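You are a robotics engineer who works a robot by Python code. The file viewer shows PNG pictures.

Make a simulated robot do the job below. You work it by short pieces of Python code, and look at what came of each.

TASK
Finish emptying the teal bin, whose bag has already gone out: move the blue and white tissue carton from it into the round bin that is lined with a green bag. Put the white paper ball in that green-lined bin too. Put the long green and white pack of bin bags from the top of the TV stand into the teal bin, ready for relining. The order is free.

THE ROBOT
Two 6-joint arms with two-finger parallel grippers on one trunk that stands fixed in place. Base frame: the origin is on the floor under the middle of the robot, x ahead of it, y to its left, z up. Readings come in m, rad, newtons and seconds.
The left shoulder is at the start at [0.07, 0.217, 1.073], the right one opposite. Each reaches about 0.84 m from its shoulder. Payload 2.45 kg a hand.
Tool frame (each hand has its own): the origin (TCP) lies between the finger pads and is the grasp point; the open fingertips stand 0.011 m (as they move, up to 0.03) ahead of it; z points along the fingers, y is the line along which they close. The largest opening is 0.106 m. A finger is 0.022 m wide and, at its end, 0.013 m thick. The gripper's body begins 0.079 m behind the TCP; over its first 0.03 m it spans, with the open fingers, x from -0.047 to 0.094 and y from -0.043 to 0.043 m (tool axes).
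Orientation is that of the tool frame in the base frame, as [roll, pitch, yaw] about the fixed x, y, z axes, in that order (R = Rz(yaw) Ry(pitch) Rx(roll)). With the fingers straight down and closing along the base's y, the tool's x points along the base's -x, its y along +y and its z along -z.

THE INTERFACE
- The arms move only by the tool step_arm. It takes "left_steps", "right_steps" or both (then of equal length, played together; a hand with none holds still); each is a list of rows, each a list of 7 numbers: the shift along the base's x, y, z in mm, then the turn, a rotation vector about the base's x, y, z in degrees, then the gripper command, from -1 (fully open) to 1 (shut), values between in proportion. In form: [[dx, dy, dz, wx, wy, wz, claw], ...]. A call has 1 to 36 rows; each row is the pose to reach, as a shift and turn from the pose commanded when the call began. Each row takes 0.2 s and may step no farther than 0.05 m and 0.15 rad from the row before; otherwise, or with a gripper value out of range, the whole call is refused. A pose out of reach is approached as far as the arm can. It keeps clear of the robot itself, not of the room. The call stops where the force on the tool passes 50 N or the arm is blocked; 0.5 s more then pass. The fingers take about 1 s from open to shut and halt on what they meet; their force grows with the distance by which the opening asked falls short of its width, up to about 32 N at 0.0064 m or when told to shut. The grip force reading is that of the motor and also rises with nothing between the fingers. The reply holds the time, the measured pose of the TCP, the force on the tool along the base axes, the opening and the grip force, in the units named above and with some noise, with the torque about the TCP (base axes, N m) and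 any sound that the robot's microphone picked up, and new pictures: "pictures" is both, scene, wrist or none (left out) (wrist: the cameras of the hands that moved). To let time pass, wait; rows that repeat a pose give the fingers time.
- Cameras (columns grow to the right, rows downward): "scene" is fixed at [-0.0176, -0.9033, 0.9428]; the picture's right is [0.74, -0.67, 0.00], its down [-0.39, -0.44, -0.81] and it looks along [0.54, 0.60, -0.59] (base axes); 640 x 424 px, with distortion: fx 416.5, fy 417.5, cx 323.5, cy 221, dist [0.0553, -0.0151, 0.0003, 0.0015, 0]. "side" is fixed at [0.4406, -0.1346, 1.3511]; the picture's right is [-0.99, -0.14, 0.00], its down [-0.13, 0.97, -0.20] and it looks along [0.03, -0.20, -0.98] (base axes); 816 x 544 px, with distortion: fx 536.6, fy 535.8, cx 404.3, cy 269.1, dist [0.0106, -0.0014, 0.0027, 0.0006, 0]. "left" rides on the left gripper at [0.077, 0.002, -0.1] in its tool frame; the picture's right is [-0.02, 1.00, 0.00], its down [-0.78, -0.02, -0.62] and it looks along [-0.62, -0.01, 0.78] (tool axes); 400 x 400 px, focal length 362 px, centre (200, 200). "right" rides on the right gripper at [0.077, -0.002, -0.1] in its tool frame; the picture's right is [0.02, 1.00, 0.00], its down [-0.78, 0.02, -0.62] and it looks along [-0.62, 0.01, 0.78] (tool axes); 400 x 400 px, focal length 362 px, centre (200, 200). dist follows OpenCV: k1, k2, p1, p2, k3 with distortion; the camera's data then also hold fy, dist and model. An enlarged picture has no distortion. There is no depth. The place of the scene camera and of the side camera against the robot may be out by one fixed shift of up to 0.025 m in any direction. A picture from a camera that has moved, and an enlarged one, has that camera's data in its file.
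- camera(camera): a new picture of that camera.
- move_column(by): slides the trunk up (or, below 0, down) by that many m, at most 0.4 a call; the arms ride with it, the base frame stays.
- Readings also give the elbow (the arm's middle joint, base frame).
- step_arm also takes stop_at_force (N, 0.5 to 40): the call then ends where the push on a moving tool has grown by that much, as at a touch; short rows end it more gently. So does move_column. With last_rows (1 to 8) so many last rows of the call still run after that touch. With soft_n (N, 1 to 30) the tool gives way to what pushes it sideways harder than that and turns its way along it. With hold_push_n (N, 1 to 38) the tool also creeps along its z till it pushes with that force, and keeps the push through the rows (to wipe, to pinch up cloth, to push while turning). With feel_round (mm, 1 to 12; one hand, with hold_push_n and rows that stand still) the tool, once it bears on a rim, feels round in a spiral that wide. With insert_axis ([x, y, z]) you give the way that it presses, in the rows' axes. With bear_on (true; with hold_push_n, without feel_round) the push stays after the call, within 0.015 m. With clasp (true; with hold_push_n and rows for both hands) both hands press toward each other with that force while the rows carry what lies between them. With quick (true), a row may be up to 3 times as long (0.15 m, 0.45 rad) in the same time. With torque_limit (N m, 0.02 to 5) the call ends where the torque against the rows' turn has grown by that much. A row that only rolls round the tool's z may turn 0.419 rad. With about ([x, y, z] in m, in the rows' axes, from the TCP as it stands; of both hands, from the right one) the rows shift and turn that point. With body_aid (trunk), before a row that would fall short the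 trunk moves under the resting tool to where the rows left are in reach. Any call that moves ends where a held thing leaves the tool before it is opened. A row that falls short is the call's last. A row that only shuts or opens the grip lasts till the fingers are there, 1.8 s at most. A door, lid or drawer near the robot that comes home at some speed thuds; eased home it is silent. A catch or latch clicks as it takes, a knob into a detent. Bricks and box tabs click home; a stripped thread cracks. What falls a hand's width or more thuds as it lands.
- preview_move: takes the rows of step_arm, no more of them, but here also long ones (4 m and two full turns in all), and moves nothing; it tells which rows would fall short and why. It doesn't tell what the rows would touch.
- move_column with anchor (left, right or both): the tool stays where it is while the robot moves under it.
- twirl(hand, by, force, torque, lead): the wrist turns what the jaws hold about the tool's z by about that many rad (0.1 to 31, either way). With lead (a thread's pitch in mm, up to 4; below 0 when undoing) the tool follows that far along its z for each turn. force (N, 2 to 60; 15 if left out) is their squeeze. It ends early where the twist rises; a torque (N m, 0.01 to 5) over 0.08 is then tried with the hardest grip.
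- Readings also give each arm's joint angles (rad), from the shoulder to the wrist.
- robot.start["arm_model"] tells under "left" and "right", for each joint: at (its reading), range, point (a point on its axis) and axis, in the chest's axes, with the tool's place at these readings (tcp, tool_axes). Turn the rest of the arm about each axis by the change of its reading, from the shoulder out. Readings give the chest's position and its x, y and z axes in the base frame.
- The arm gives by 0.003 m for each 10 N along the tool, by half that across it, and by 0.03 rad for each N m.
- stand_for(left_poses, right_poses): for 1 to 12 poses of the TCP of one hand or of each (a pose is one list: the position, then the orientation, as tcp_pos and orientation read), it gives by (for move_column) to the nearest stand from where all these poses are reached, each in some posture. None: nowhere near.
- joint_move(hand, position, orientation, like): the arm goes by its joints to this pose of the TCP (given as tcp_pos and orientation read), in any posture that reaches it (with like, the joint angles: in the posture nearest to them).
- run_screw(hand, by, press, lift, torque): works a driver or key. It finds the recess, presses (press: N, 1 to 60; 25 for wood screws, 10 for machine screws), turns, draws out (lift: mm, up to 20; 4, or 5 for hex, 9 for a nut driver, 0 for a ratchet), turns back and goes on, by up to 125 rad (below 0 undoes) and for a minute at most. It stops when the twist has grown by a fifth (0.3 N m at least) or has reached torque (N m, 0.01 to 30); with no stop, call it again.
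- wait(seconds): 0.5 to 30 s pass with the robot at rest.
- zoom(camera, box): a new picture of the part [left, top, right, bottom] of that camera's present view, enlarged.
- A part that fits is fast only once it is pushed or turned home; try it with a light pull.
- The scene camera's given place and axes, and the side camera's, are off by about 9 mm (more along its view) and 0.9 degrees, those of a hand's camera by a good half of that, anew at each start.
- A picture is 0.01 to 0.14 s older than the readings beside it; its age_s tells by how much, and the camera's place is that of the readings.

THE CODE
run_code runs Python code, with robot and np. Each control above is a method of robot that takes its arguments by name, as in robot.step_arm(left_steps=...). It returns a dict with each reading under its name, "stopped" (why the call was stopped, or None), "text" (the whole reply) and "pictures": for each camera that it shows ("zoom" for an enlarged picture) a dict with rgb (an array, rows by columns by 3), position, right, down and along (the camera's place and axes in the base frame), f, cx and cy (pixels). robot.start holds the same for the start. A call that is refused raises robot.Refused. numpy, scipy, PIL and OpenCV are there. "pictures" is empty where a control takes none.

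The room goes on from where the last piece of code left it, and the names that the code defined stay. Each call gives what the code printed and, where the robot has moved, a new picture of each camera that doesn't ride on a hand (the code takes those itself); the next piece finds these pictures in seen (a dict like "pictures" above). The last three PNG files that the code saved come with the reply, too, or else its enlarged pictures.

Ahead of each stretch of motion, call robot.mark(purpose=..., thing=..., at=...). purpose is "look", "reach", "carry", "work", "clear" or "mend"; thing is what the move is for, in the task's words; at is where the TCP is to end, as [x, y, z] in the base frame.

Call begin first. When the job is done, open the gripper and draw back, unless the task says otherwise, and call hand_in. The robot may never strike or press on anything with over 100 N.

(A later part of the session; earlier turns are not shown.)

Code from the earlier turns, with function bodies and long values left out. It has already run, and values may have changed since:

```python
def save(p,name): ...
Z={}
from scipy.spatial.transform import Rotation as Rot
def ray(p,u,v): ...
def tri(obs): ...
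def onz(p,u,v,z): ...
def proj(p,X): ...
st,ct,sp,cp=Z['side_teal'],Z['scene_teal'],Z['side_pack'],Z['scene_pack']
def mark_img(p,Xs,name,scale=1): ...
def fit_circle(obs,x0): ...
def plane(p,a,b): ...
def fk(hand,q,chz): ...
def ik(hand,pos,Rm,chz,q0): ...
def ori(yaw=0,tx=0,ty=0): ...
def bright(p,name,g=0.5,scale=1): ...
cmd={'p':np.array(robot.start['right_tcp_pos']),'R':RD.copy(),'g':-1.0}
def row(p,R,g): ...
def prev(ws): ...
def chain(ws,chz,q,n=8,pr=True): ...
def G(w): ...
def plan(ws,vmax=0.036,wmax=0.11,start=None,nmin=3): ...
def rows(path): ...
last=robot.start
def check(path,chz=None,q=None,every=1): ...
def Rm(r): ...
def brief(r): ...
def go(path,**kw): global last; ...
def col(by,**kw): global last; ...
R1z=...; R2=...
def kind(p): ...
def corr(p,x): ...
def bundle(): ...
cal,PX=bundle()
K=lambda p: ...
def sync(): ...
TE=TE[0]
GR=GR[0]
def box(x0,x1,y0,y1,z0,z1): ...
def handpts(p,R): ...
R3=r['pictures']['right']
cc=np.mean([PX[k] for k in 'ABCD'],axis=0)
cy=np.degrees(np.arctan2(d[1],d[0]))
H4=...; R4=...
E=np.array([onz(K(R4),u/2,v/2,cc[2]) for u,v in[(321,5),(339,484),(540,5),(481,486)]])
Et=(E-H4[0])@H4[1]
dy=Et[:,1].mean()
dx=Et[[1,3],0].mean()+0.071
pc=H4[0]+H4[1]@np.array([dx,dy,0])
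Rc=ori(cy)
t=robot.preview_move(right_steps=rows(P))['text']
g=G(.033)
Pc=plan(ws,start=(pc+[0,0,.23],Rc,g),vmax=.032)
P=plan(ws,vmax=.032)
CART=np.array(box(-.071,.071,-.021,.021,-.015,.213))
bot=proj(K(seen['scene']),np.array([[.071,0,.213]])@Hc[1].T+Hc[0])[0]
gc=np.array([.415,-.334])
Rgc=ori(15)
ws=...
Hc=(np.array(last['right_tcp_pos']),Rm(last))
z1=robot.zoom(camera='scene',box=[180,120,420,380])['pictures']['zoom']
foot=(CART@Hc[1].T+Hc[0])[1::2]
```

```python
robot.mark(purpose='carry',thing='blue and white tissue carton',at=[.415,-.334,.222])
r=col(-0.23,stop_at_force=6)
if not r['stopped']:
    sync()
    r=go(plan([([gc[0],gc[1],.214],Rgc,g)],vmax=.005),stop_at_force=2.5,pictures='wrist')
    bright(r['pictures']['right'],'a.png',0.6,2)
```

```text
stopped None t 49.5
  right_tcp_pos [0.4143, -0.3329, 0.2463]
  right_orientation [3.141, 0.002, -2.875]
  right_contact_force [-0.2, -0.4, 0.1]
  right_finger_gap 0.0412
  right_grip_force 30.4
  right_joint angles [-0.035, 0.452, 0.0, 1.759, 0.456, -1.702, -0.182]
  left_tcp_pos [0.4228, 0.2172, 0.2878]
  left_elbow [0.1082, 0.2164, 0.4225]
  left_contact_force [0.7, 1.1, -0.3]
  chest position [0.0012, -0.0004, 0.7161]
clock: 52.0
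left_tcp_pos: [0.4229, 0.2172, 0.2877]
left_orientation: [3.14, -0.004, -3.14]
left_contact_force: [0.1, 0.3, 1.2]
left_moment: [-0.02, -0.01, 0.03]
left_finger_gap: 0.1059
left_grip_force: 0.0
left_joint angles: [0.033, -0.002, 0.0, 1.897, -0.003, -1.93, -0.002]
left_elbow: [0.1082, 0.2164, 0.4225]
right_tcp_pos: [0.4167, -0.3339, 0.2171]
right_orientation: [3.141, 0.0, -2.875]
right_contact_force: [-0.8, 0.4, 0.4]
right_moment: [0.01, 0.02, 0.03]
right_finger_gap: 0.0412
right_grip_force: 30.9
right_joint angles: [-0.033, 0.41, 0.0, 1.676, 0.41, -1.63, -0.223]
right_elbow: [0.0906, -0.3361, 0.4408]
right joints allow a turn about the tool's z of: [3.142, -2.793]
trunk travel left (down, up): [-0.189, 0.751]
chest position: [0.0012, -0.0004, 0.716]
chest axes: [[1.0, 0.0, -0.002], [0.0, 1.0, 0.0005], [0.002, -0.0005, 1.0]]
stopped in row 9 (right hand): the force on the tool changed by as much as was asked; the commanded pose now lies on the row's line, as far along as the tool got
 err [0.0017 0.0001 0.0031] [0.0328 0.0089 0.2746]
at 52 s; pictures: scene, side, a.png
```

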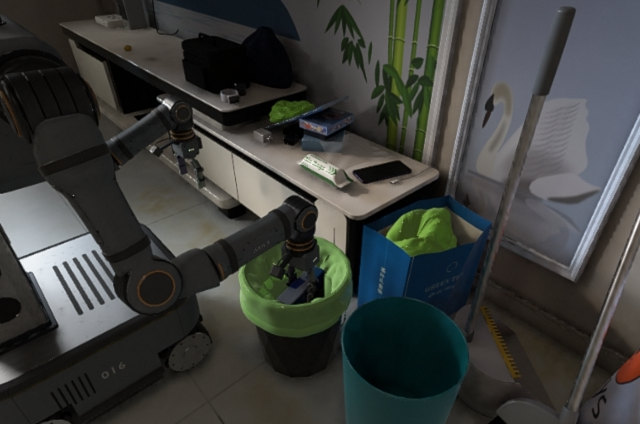

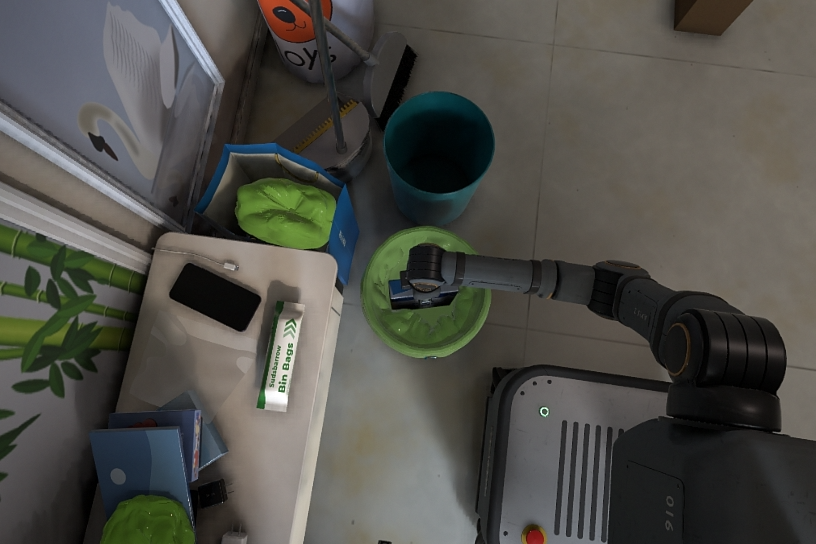

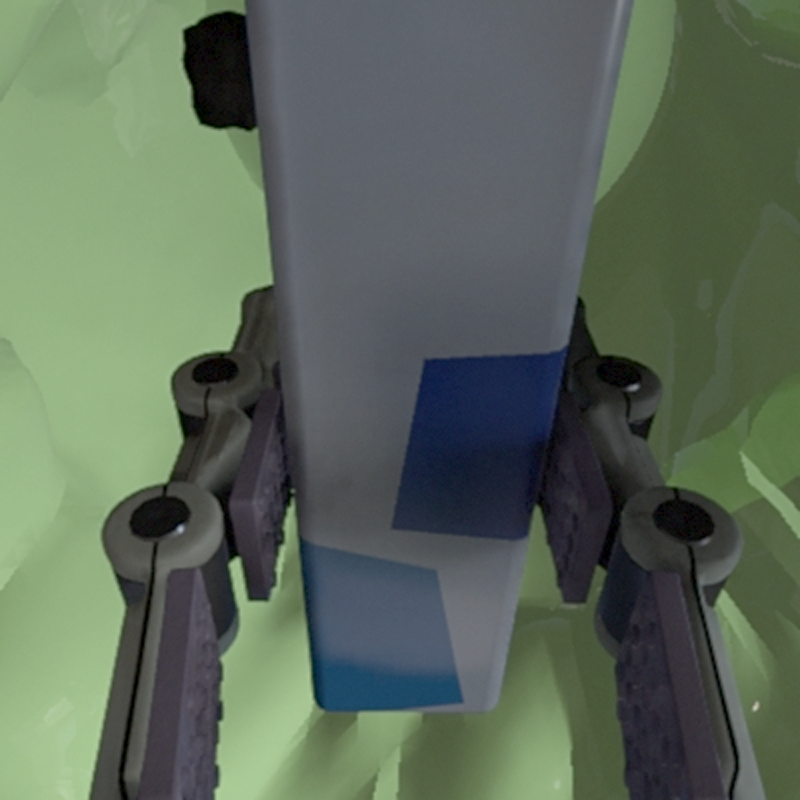

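```python
cmd['R']=Rgc
pkc=np.mean([PX[k] for k in('pk1','pk2','pk3','pk4')],axis=0);u=PX['pk3']+PX['pk4']-PX['pk1']-PX['pk2'];u[2]=0;u/=np.linalg.norm(u);print(pkc,u)
print('film',tri([(K(R1z),187,192),(K(sp),293,368),(K(R2),148,273)]),tri([(K(R1z),198,163),(K(sp),316,320),(K(R2),160,241)]))
Rp=Rot.from_euler('z',np.arctan2(-u[0],u[1])).as_matrix()@ori(-90,40,-3)
pp=pkc-0.035*u-0.012*Rp[:,2];pp[2]=.3875;print(pp)
w=np.array([u[1],-u[0],0])
PKw=np.array([pkc+a*u+b*w+[0,0,c] for a,cs in((-.095,(0,)),(.095,(0,)),(-.07,(-.022,.022)),(.07,(-.022,.022))) for b in(-.026,.026) for c in cs])
PK=(PKw-pp)@Rp
go_=G(.08);p0=cmd['p'].copy()
wsA=[([p0[0],p0[1],.285],Rgc,G(.06)),([.45,-.322,.35],ori(-6,5,-9),G(.066)),([.55,-.275,.428],ori(-52,24,-14),go_),(pp+[0,-.025,.062],Rp,go_)]
PA=plan(wsA,start=(p0,Rgc,G(.06)));q=check(PA,every=2)
PB=plan([(pp,Rp,go_)],start=PA[-1]);q=check(PB,q=q,every=9)
def binR(yaw,tilt): return ori(yaw)@Rot.from_euler('y',-tilt,degrees=True).as_matrix()
yaw=-45;e=ori(yaw)[:,0];tc=np.array([TE[0],TE[1],0])
for z,off,tl in((.43,-.03,4),(.3,-.03,8),(.2,-.028,10),(.125,-.028,10)):
    Rt=binR(yaw,tl);pt=tc+off*e+[0,0,z]
    a=PK@Rt.T+pt;h=handpts(pt,Rt)
    wall=lambda X:(.098+.016*X[:,2]/.292)-np.linalg.norm(X[:,:2]-tc[:2],axis=1)
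    print(z,Rt[:,0],'pack low',a[:,2].min().round(3),'clear',wall(a).min().round(3),'hand',wall(h).min().round(3),h[wall(h).argmin()])
    for chz in(.716,.65,.635):
        qq,er=ik('right',pt,Rt,chz,[.4,.7,0,.7,.7,-1.3,0.1]);J=fk('right',qq,chz)[2]
        s=np.linspace(0,1,100)[:,None];L=J[5]*(1-s)+J[4]*s;i=np.abs(np.linalg.norm(L[:,:2]-tc[:2],axis=1)-.116).argmin()
        print('   ',chz,qq.round(2),round(er,4),'forearm z at rim',L[i,2].round(3))
print(robot.preview_move(right_steps=rows(PA+PB))['text'])
```

```text
[ 0.6469 -0.1478  0.3777] [-0.0134  0.9999  0.    ]
film (array([ 0.7083, -0.1055,  0.3552]), [0.0011, 0.0007, 0.0008]) (array([ 0.7006, -0.1311,  0.3449]), [0.0035, 0.0039, 0.0037])
[ 0.6469 -0.1906  0.3875]
0 [ 0.417 -0.334  0.229] [-0.03  0.42  0.    1.69  0.42 -1.66 -0.21] 0.0 elbow [ 0.093 -0.338  0.444]
2 [ 0.417 -0.334  0.286] [-0.01  0.51  0.    1.84  0.52 -1.79 -0.13] 0.0 elbow [ 0.097 -0.362  0.457]
4 [ 0.431 -0.329  0.327] [-0.    0.61  0.    1.93  0.66 -1.77  0.12] 0.0 elbow [ 0.1   -0.387  0.473]
6 [ 0.45  -0.322  0.35 ] [ 0.03  0.64  0.    1.95  0.74 -1.73  0.34] 0.0 elbow [ 0.108 -0.396  0.48 ]
8 [ 0.472 -0.313  0.375] [ 0.12  0.64  0.    1.9   0.83 -1.75  0.53] 0.0 elbow [ 0.13  -0.396  0.485]
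10 [ 0.495 -0.302  0.395] [ 0.21  0.63  0.    1.83  0.92 -1.75  0.7 ] 0.0 elbow [ 0.151 -0.393  0.489]
12 [ 0.52  -0.29   0.413] [ 0.3   0.59  0.    1.75  0.97 -1.74  0.86] 0.0 elbow [ 0.173 -0.383  0.491]
14 [ 0.548 -0.276  0.427] [ 0.41  0.51  0.    1.65  0.95 -1.77  1.03] 0.0 elbow [ 0.202 -0.363  0.491]
16 [ 0.576 -0.261  0.436] [ 0.55  0.41  0.    1.51  0.87 -1.83  1.18] 0.0 elbow [ 0.238 -0.336  0.499]
18 [ 0.601 -0.246  0.443] [ 0.68  0.34  0.    1.32  0.85 -1.86  1.32] 0.0 elbow [ 0.271 -0.316  0.518]
20 [ 0.624 -0.231  0.448] [ 0.82  0.29  0.    1.08  0.85 -1.86  1.44] 0.0 elbow [ 0.299 -0.303  0.544]
22 [ 0.643 -0.218  0.449] [ 0.94  0.26  0.    0.85  0.86 -1.82  1.51] 0.0 elbow [ 0.32  -0.294  0.572]
23 [ 0.647 -0.216  0.45 ] [ 0.97  0.26  0.    0.79  0.87 -1.81  1.52] 0.0 elbow [ 0.325 -0.292  0.578]
0 [ 0.647 -0.211  0.439] [ 0.96  0.25  0.    0.78  0.86 -1.79  1.51] 0.0 elbow [ 0.324 -0.29   0.575]
3 [ 0.647 -0.191  0.388] [ 0.92  0.2   0.    0.69  0.82 -1.68  1.44] 0.0 elbow [ 0.321 -0.277  0.565]
0.43 [-0.7054  0.7054 -0.0698] pack low 0.326 clear 0.043 hand 0.044 [ 0.4992 -0.6748  0.5388]
    0.716 [ 0.47  1.08  0.    1.04  0.9  -1.69  0.31] 0.0 forearm z at rim 0.622
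    0.65 [ 0.6   1.11  0.    1.07  0.88 -1.83  0.31] 0.0 forearm z at rim 0.602
    0.635 [ 0.64  1.11  0.    1.07  0.86 -1.87  0.3 ] 0.0 forearm z at rim 0.596
0.3 [-0.7002  0.7002 -0.1392] pack low 0.19 clear 0.037 hand 0.034 [ 0.3542 -0.585   0.41  ]
    0.716 [ 0.35  0.93  0.    0.9   0.82 -1.36  0.27] 0.0 forearm z at rim 0.524
    0.65 [ 0.31  1.05  0.    1.06  0.93 -1.48  0.35] 0.0 forearm z at rim 0.511
    0.635 [ 0.31  1.08  0.    1.09  0.95 -1.5   0.36] 0.0 forearm z at rim 0.508
0.2 [-0.6964  0.6964 -0.1736] pack low 0.087 clear 0.034 hand 0.022 [ 0.3728 -0.5583  0.3059]
    0.716 [ 0.54  0.75  0.    0.44  0.66 -1.05  0.07] 0.0 forearm z at rim 0.453
    0.65 [ 0.32  0.88  0.    0.86  0.79 -1.25  0.26] 0.0 forearm z at rim 0.43
    0.635 [ 0.3   0.91  0.    0.91  0.82 -1.28  0.29] 0.0 forearm z at rim 0.427
0.125 [-0.6964  0.6964 -0.1736] pack low 0.012 clear 0.03 hand 0.018 [ 0.3728 -0.5583  0.2309]
    0.716 [ 0.6   0.67  0.    0.19  0.64 -0.76 -0.01] 0.0285 forearm z at rim 0.394
    0.65 [ 0.66  0.73  0.    0.26  0.62 -0.97  0.  ] 0.0 forearm z at rim 0.387
    0.635 [ 0.51  0.76  0.    0.51  0.67 -1.08  0.1 ] 0.0 forearm z at rim 0.374
every row is in reach
at 52 s; pictures: scene, side
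```

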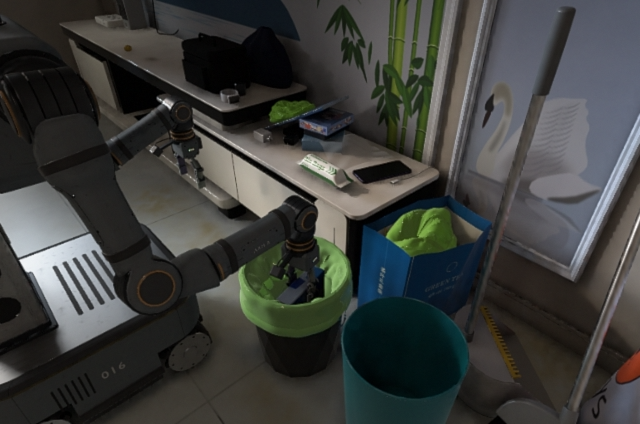

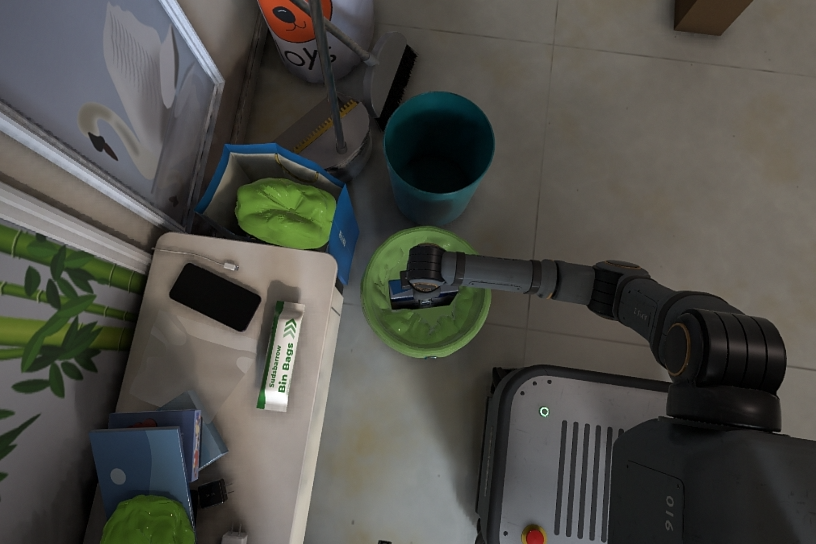

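```python
robot.mark(purpose='clear',thing='blue and white tissue carton',at=[float(p0[0]),float(p0[1]),float(p0[2])])
r=go([(p0,Rgc,G(.06))])
if not r['stopped'] and r['right_finger_gap']>.055:
    robot.mark(purpose='reach',thing='long green and white pack of bin bags',at=pp.tolist())
    r=go(PA,pictures='wrist');R6=r['pictures']['right'];H6=(np.array(r['right_tcp_pos']),Rm(r))
    mark_img(K(R6),[PX[k] for k in('pk1','pk2','pk3','pk4','arrow')],'a.png',2)
    bright(robot.zoom(camera='side',box=[340,215,510,370])['pictures']['zoom'],'b.png',0.7)
```

```text
stopped None t 52.8
  right_tcp_pos [0.4169, -0.3341, 0.217]
  right_orientation [3.141, 0.0, -2.875]
  right_contact_force [-0.7, -0.2, 0.4]
  right_finger_gap 0.0602
  right_grip_force 0.1
  right_joint angles [-0.031, 0.41, 0.0, 1.672, 0.41, -1.63, -0.223]
  left_tcp_pos [0.4229, 0.2171, 0.2879]
  left_elbow [0.1082, 0.2164, 0.4225]
  left_contact_force [0.5, 0.9, 0.2]
  chest position [0.0012, -0.0004, 0.7161]
 err [ 0.0002 -0.0002 -0.0001] [0.0328 0.0089 0.2746]
stopped None t 58.3
  right_tcp_pos [0.6455, -0.2155, 0.45]
  right_orientation [3.081, -0.698, 1.626]
  right_contact_force [-0.7, -0.1, -0.2]
  right_finger_gap 0.0791
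  right_grip_force 0.1
  right_joint angles [0.958, 0.258, 0.0, 0.822, 0.873, -1.827, 1.536]
  left_tcp_pos [0.4229, 0.2172, 0.2878]
  left_elbow [0.1082, 0.2164, 0.4225]
  left_contact_force [0.1, -0.5, -0.5]
  chest position [0.0026, -0.0018, 0.7166]
 err [-0.0014  0.0001  0.0005] [0.0392 0.3415 0.1625]
at 58 s; pictures: scene, side, a.png, b.png
```

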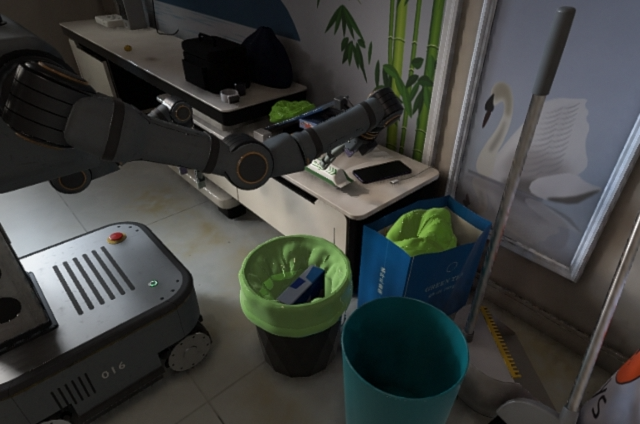

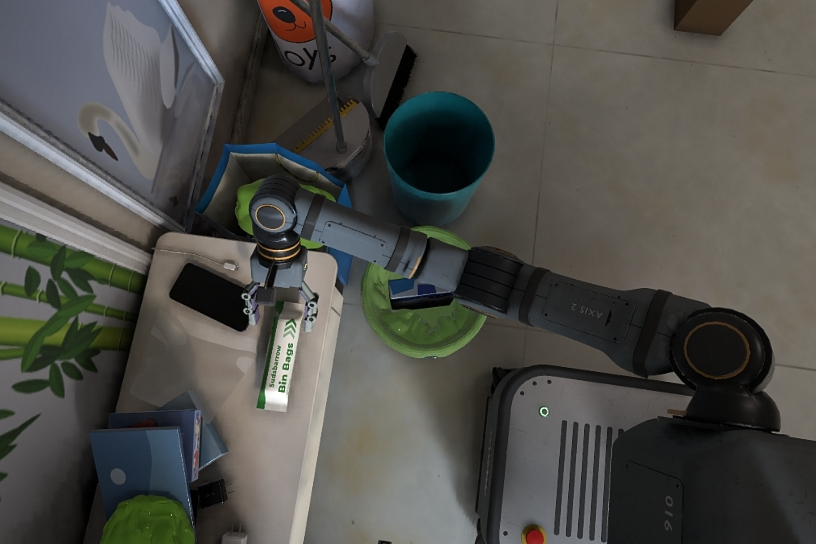

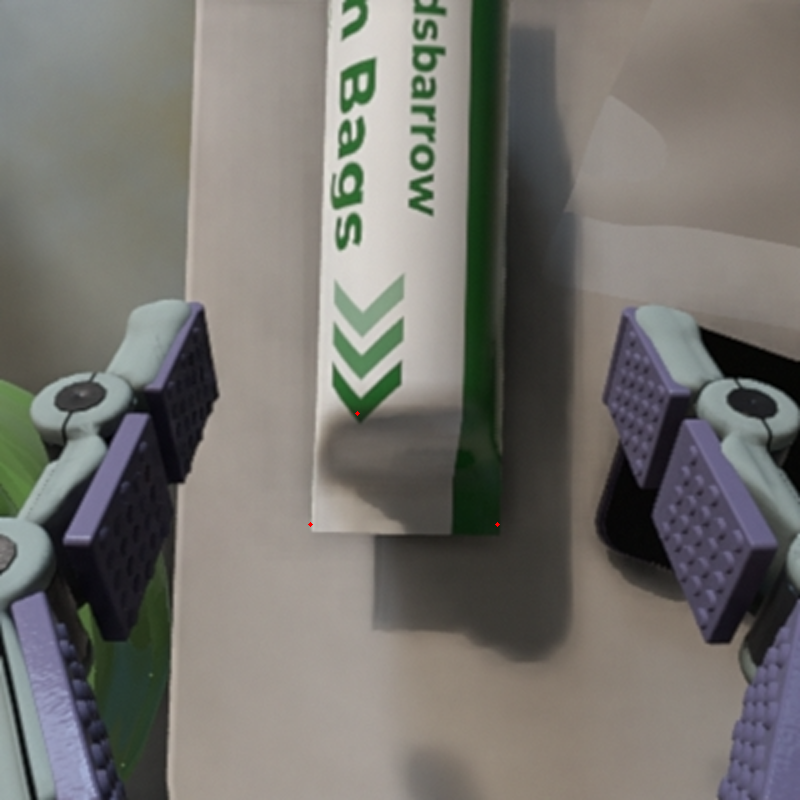

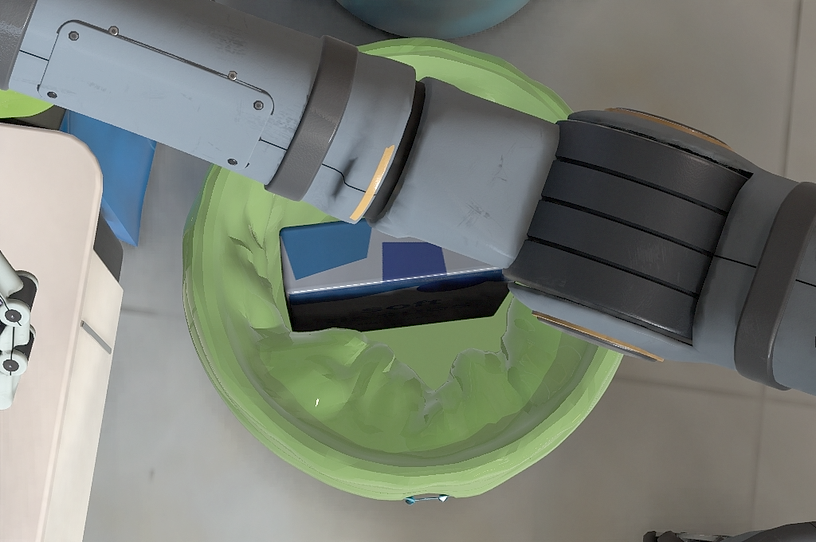

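```python
pp=pp+[0.0005,-.001,0.0005]
robot.mark(purpose='reach',thing='long green and white pack of bin bags',at=pp.tolist())
r=go(plan([(pp,Rp,go_)],vmax=.022))
if not r['stopped'] and np.linalg.norm(r['right_contact_force'])<4:
    r=go([(pp,Rp,G(.041))],pictures='wrist');R7=r['pictures']['right'];H7=(np.array(r['right_tcp_pos']),Rm(r));bright(R7,'a.png',0.8,2)
bright(robot.zoom(camera='side',box=[200,265,360,425])['pictures']['zoom'],'b.png',0.8)
```

```text
stopped None t 60.7
  right_tcp_pos [0.6452, -0.1931, 0.3891]
  right_orientation [3.077, -0.694, 1.629]
  right_contact_force [-0.6, 0.9, -0.4]
  right_finger_gap 0.0791
  right_grip_force 0.1
  right_joint angles [0.915, 0.209, 0.0, 0.723, 0.829, -1.7, 1.454]
  left_tcp_pos [0.4229, 0.2172, 0.2878]
  left_elbow [0.1082, 0.2164, 0.4225]
  left_contact_force [0.2, 0.4, 0.1]
  chest position [0.0026, -0.0017, 0.7166]
 err [-0.0022 -0.0015  0.0011] [-0.18    0.1533  0.1868]
stopped None t 62.0
  right_tcp_pos [0.645, -0.1928, 0.3891]
  right_orientation [3.077, -0.694, 1.627]
  right_contact_force [1.2, -0.2, 0.3]
  right_finger_gap 0.0494
  right_grip_force 31.8
  right_joint angles [0.913, 0.209, 0.0, 0.726, 0.829, -1.7, 1.456]
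  left_tcp_pos [0.4229, 0.2172, 0.2878]
  left_elbow [0.1082, 0.2164, 0.4225]
  left_contact_force [0.6, -0.2, -0.1]
  chest position [0.0025, -0.0017, 0.7166]
 err [-0.0024 -0.0012  0.0011] [-0.1799  0.1534  0.0723]
at 62 s; pictures: scene, side, a.png, b.png
```

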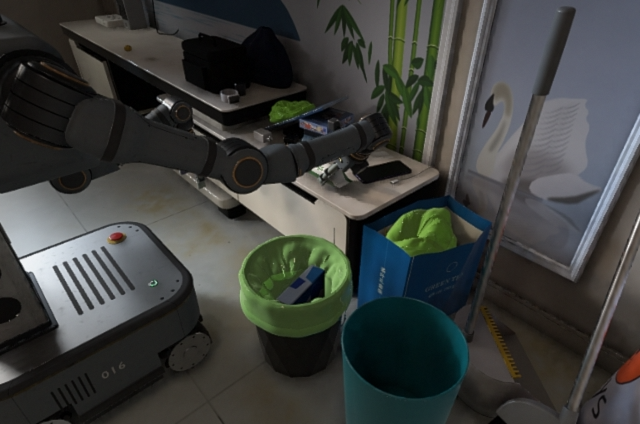

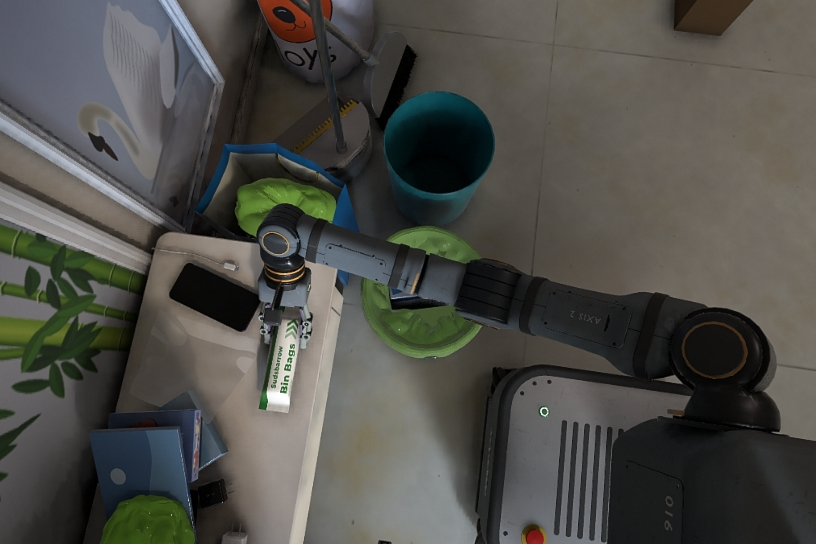

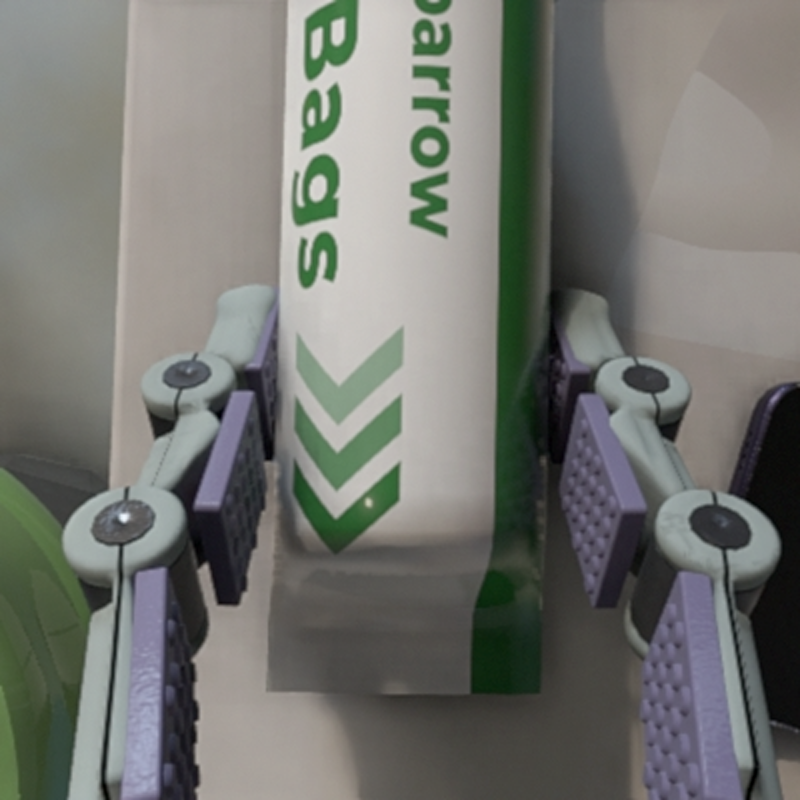

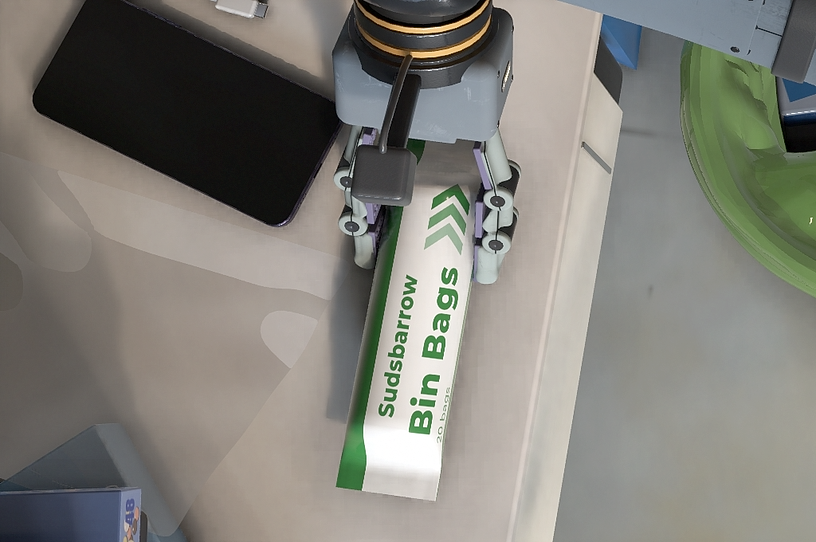

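```python
g=G(.041)
PK=(PKw+[-.003,0,0]-H7[0])@H7[1]
pt=lambda z,off: tc+off*e+[0,0,z]
ws=[([.642,-.199,.432],Rp,g),([.545,-.31,.452],ori(-76,27,-8),g),([.465,-.52,.452],ori(-56,8,-3),g),(pt(.425,-.026),binR(-45,4),g),(pt(.33,-.03),binR(-45,8),g),(pt(.235,-.03),binR(-45,10),g)]
P=plan(ws,vmax=.033);check(P,every=3)
mins=[]
for p,R,_ in P:
    a=PK@R.T+p;a=np.concatenate([a[i]+(a[j]-a[i])*np.linspace(0,1,6)[:,None] for i in range(len(a)) for j in range(i)])
    h=np.r_[handpts(p,R),[p-0.217*R[:,2]],a]
    rim=lambda C,r:np.hypot(np.linalg.norm(h[:,:2]-C[:2],axis=1)-r,h[:,2]-C[2]).min()
    mins.append([rim(TE,.115),rim(GR,.125),np.linalg.norm(h[:,:2]-[.632,-.655],axis=1).min(),a[:,2].min(),a[:,0].max()])
mins=np.array(mins);print(mins.round(3))
t=robot.preview_move(right_steps=rows(P))['text'];print(t)
if t.startswith('every') and mins[:,:2].min()>.025 and mins[:,2].min()>.09:
    robot.mark(purpose='carry',thing='long green and white pack of bin bags',at=pt(.12,-.03).tolist())
    r=go(P,pictures='wrist');bright(r['pictures']['right'],'a.png',0.6,2)
    H8=(np.array(r['right_tcp_pos']),Rm(r))
    z1=robot.zoom(camera='scene',box=[300,230,500,424])['pictures']['zoom'];z2=robot.zoom(camera='side',box=[370,60,510,230])['pictures']['zoom']
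    for z_,n in((z1,'b.png'),(z2,'c.png')):
        z_=K(z_);z_['rgb']=(255*(z_['rgb']/255.)**.6).astype(np.uint8);mark_img(z_,np.r_[PK[:4]@H8[1].T+H8[0],handpts(*H8)[8:]],n)
```

```text
0 [ 0.647 -0.192  0.399] [ 0.92  0.21  0.    0.72  0.83 -1.71  1.46] 0.0 elbow [ 0.321 -0.278  0.566]
3 [ 0.607 -0.235  0.446] [ 0.75  0.33  0.    1.17  0.93 -1.87  1.55] 0.0 elbow [ 0.285 -0.313  0.532]
6 [ 0.545 -0.31   0.452] [ 0.53  0.59  0.    1.51  1.07 -1.88  1.45] 0.0 elbow [ 0.221 -0.381  0.518]
9 [ 0.503 -0.398  0.452] [ 0.43  0.84  0.    1.54  1.17 -1.87  1.25] 0.0 elbow [ 0.18  -0.438  0.548]
12 [ 0.472 -0.491  0.452] [ 0.35  1.04  0.    1.45  1.2  -1.82  0.96] 0.0 elbow [ 0.151 -0.473  0.587]
15 [ 0.453 -0.587  0.447] [ 0.38  1.11  0.    1.25  1.09 -1.77  0.6 ] 0.0 elbow [ 0.147 -0.483  0.606]
18 [ 0.445 -0.654  0.398] [ 0.37  1.08  0.    1.07  0.93 -1.58  0.34] 0.0 elbow [ 0.149 -0.479  0.597]
21 [ 0.447 -0.655  0.3  ] [ 0.33  0.94  0.    0.92  0.83 -1.34  0.28] 0.0 elbow [ 0.155 -0.456  0.56 ]
24 [ 0.447 -0.655  0.235] [ 0.41  0.82  0.    0.69  0.72 -1.17  0.18] 0.0 elbow [ 0.18  -0.434  0.543]
[[0.306 0.14  0.315 0.365 0.673]
 [0.316 0.151 0.313 0.387 0.671]
 [0.31  0.153 0.298 0.404 0.657]
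 [0.295 0.145 0.281 0.402 0.637]
 [0.279 0.137 0.265 0.397 0.617]
 [0.256 0.125 0.251 0.392 0.598]
 [0.231 0.108 0.237 0.386 0.581]
 [0.205 0.101 0.221 0.38  0.567]
 [0.182 0.102 0.205 0.375 0.554]
 [0.163 0.103 0.191 0.371 0.542]
 [0.147 0.104 0.177 0.367 0.533]
 [0.129 0.098 0.165 0.363 0.524]
 [0.107 0.081 0.154 0.36  0.516]
 [0.082 0.079 0.145 0.357 0.51 ]
 [0.063 0.078 0.138 0.353 0.505]
 [0.057 0.082 0.132 0.348 0.501]
 [0.049 0.101 0.132 0.34  0.497]
 [0.052 0.126 0.136 0.325 0.494]
 [0.046 0.127 0.138 0.289 0.494]
 [0.051 0.129 0.138 0.255 0.495]
 [0.053 0.133 0.138 0.221 0.495]
 [0.039 0.144 0.138 0.187 0.495]
 [0.039 0.142 0.138 0.153 0.495]
 [0.042 0.13  0.138 0.131 0.494]
 [0.044 0.126 0.138 0.12  0.494]]
every row is in reach
stopped None t 67.7
  right_tcp_pos [0.4438, -0.6562, 0.2369]
  right_orientation [3.141, 0.173, 2.363]
  right_contact_force [-0.2, -0.4, -1.8]
  right_finger_gap 0.0494
  right_grip_force 31.0
  right_joint angles [0.377, 0.836, 0.0, 0.738, 0.752, -1.18, 0.194]
  left_tcp_pos [0.4229, 0.217, 0.2879]
  left_elbow [0.1093, 0.2161, 0.4225]
  left_contact_force [0.8, 0.3, -0.8]
  chest position [0.0023, -0.0011, 0.7164]
 err [-0.0034 -0.0009  0.0019] [0.0856 0.0387 0.3958]
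at 68 s; pictures: scene, side, a.png, b.png, c.png
```

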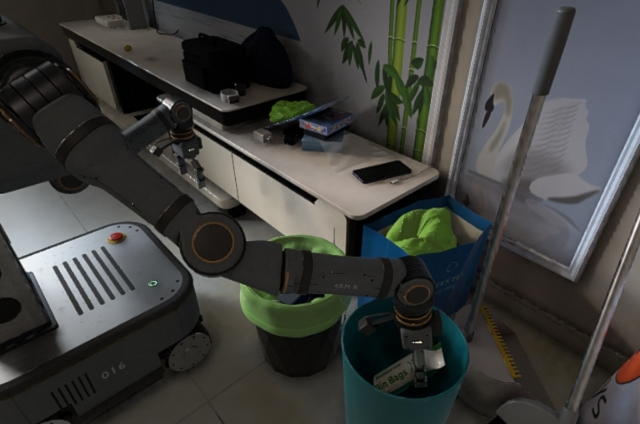

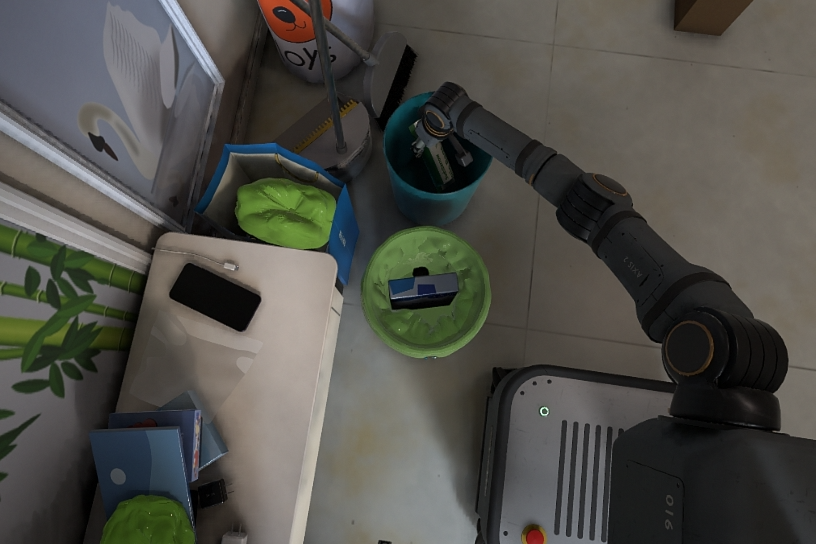

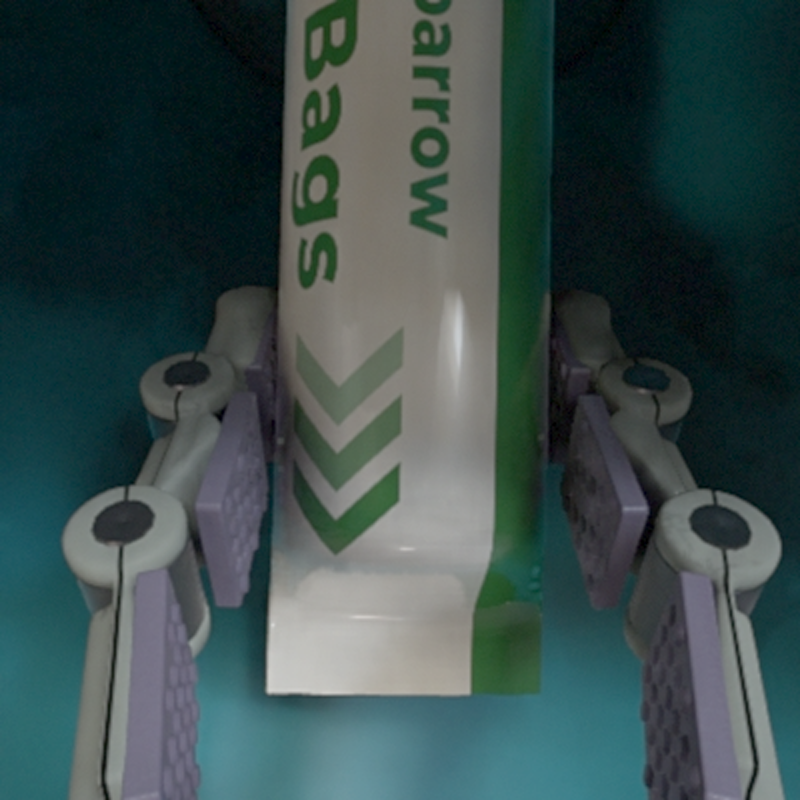

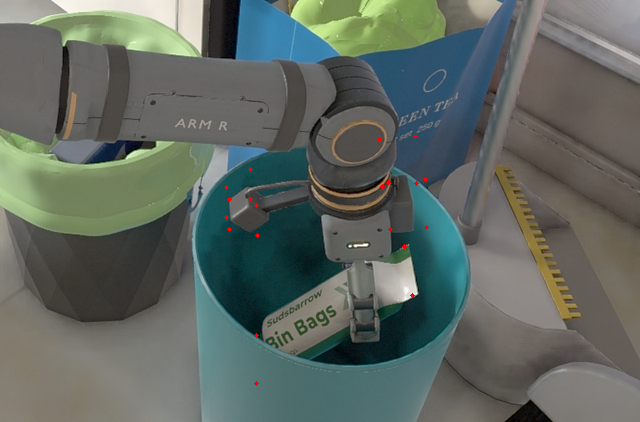

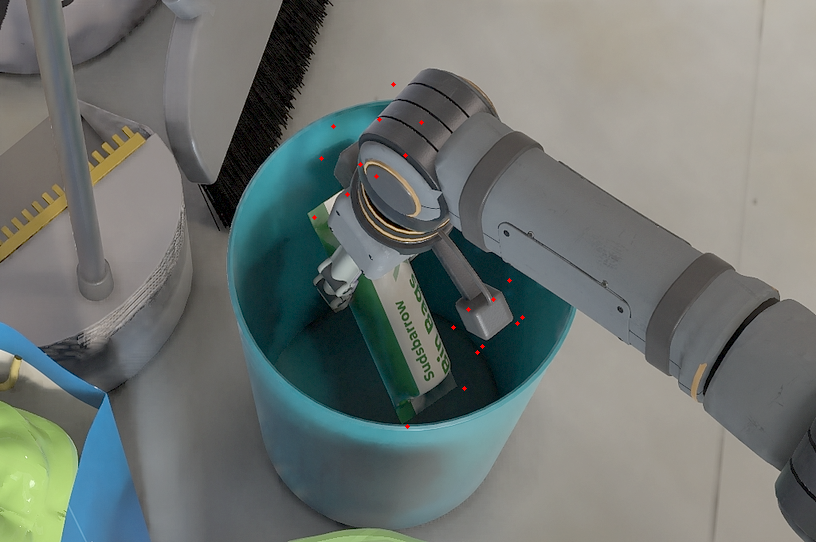

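```python
robot.mark(purpose='carry',thing='long green and white pack of bin bags',at=pt(.12,-.03).tolist())
r=col(-0.088)
if not r['stopped']:
    sync()
    P=plan([(pt(.114,-.029),binR(-45,10),g)],vmax=.005)
    t=robot.preview_move(right_steps=rows(P))['text'];print(t)
    if t.startswith('every'):
        r=go(P,stop_at_force=2.5,pictures='wrist');bright(r['pictures']['right'],'a.png',0.5,2)
bright(robot.zoom(camera='scene',box=[300,230,500,424])['pictures']['zoom'],'b.png',0.6)
bright(robot.zoom(camera='side',box=[370,60,510,230])['pictures']['zoom'],'c.png',0.5)
```

```text
stopped None t 69.5
  right_tcp_pos [0.4442, -0.6558, 0.1482]
  right_orientation [3.141, 0.173, 2.361]
  right_contact_force [0.2, -0.5, -2.4]
  right_finger_gap 0.0494
  right_grip_force 31.7
  right_joint angles [0.377, 0.836, 0.0, 0.738, 0.752, -1.18, 0.194]
  left_tcp_pos [0.4223, 0.2154, 0.2003]
  left_elbow [0.111, 0.2186, 0.3324]
  left_contact_force [0.7, 0.2, -0.3]
  chest position [0.0023, -0.0025, 0.6285]
every row is in reach
clock: 71.9
left_tcp_pos: [0.4218, 0.2157, 0.2]
left_orientation: [3.14, -0.004, -3.14]
left_contact_force: [0.3, 0.6, 0.3]
left_moment: [0.01, -0.01, -0.02]
left_finger_gap: 0.1059
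left_grip_force: 0.0
left_joint angles: [0.033, -0.002, 0.0, 1.897, -0.002, -1.93, 0.0]
left_elbow: [0.1101, 0.217, 0.3314]
right_tcp_pos: [0.4471, -0.6541, 0.118]
right_orientation: [3.139, 0.173, 2.363]
right_contact_force: [-0.8, -0.7, -2.1]
right_moment: [-0.02, -0.02, -0.01]
right_finger_gap: 0.0494
right_grip_force: 31.1
right_joint angles: [0.494, 0.768, 0.0, 0.529, 0.682, -1.082, 0.105]
right_elbow: [0.2, -0.4217, 0.4554]
right joints allow a turn about the tool's z of: [2.793, -2.967]
trunk travel left (down, up): [-0.102, 0.838]
chest position: [0.0023, -0.0025, 0.6284]
chest axes: [[1.0, 0.0, -0.0026], [0.0, 1.0, 0.0017], [0.0026, -0.0017, 1.0]]
stopped in row 9 (right hand): the force on the tool changed by as much as was asked; the commanded pose now lies on the row's line, as far along as the tool got
 err [0.0006 0.0005 0.004 ] [ 0.1657 -0.0408  0.4156]
at 72 s; pictures: scene, side, a.png, b.png, c.png
```

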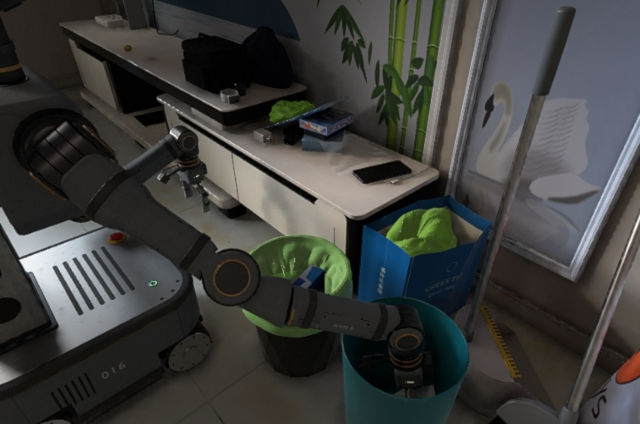

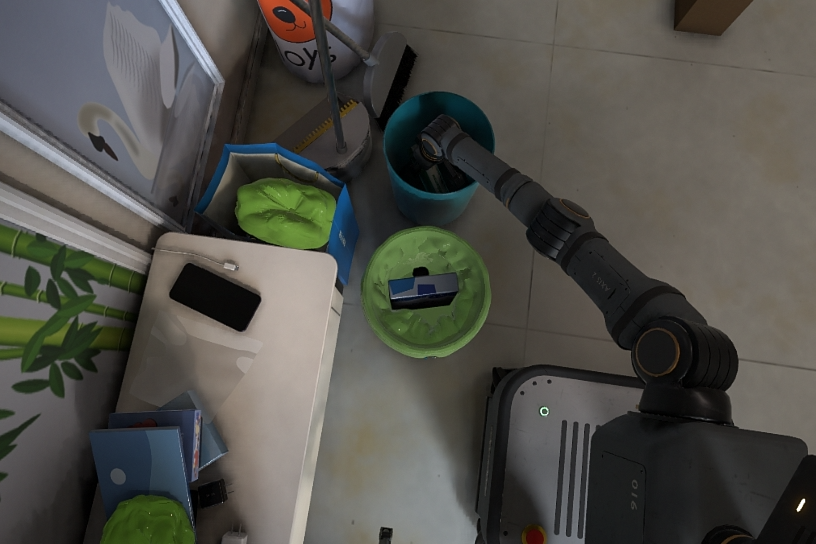

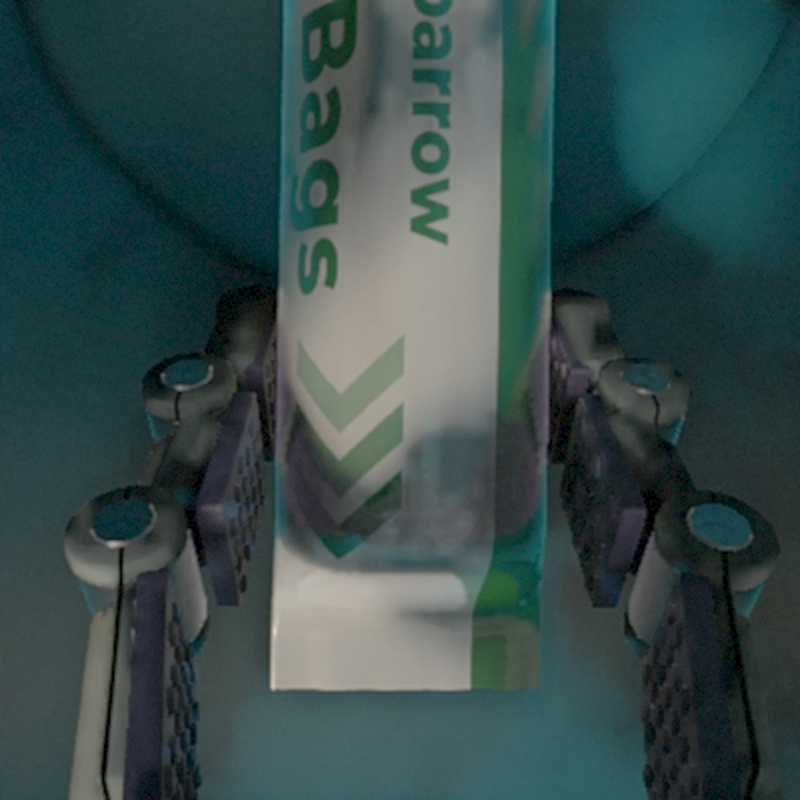

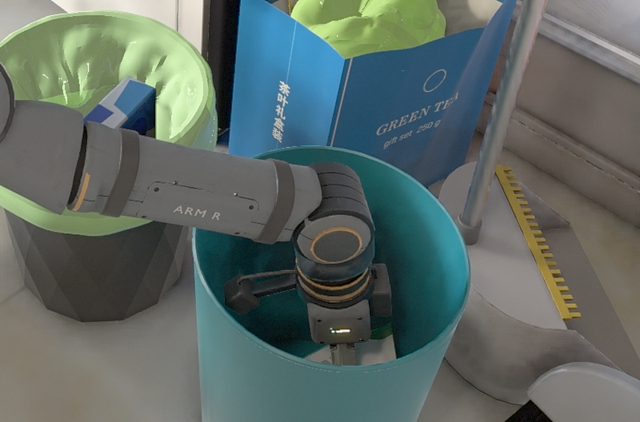

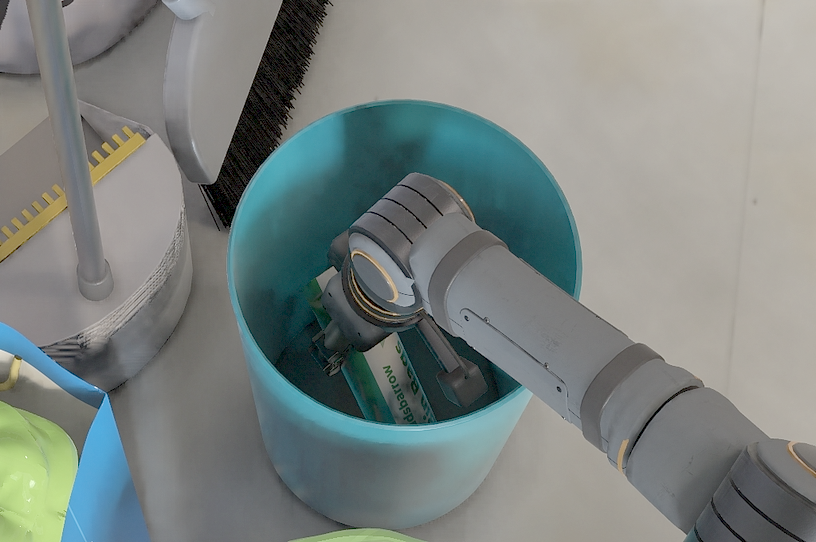

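```python
cmd['R']=binR(-45,10);p0=cmd['p'].copy();pend=np.array([.415,-.61,.42])
robot.mark(purpose='clear',thing='long green and white pack of bin bags',at=pend.tolist())
r=go([(p0,cmd['R'],G(.07))],pictures='wrist');print(r['text'][-250:]);bright(r['pictures']['right'],'a.png',0.5,2)
P=plan([(pt(.24,-.028),binR(-45,10),G(.07)),(pt(.34,-.02),binR(-45,6),G(.08)),(pend,binR(-45,0),G(.106))])
t=robot.preview_move(right_steps=rows(P))['text'];print(t)
if not r['stopped'] and r['right_finger_gap']>.065 and t.startswith('every'):
    r=go(P,pictures='wrist');bright(r['pictures']['right'],'b.png',0.5,2)
bright(robot.zoom(camera='side',box=[330,70,540,370])['pictures']['zoom'],'c.png',0.55)
```

```text
stopped None t 72.8
  right_tcp_pos [0.4456, -0.6555, 0.1179]
  right_orientation [3.141, 0.172, 2.363]
  right_contact_force [0.3, 1.3, 0.3]
  right_finger_gap 0.0697
  right_grip_force 0.0
  right_joint angles [0.499, 0.768, 0.0, 0.522, 0.682, -1.082, 0.101]
  left_tcp_pos [0.4218, 0.2158, 0.1999]
  left_elbow [0.1101, 0.217, 0.3314]
  left_contact_force [0.5, -0.7, 0.1]
  chest position [0.0022, -0.0023, 0.6284]
 err [-0.0015 -0.0014 -0.0001] [0.126  0.0794 0.3958]
1, -0.4226, 0.4549]
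right joints allow a turn about the tool's z of: [2.793, -2.967]
trunk travel left (down, up): [-0.102, 0.838]
chest position: [0.0022, -0.0023, 0.6284]
chest axes: [[1.0, 0.0, -0.0024], [0.0, 1.0, 0.0014], [0.0024, -0.0014, 1.0]]
every row is in reach
stopped None t 75.6
  right_tcp_pos [0.4157, -0.6108, 0.4218]
  right_orientation [3.141, 0.003, 2.361]
  right_contact_force [0.1, -0.5, -0.4]
  right_finger_gap 0.1057
  right_grip_force 0.0
  right_joint angles [0.251, 1.384, 0.0, 1.34, 1.33, -1.768, 0.55]
  left_tcp_pos [0.4218, 0.2158, 0.2]
  left_elbow [0.1101, 0.217, 0.3314]
  left_contact_force [0.4, 0.3, 0.0]
  chest position [0.002, -0.0023, 0.6284]
 err [ 0.0007 -0.0008  0.0018] [-0.0972 -0.1458  0.2754]
at 76 s; pictures: scene, side, a.png, b.png, c.png
```

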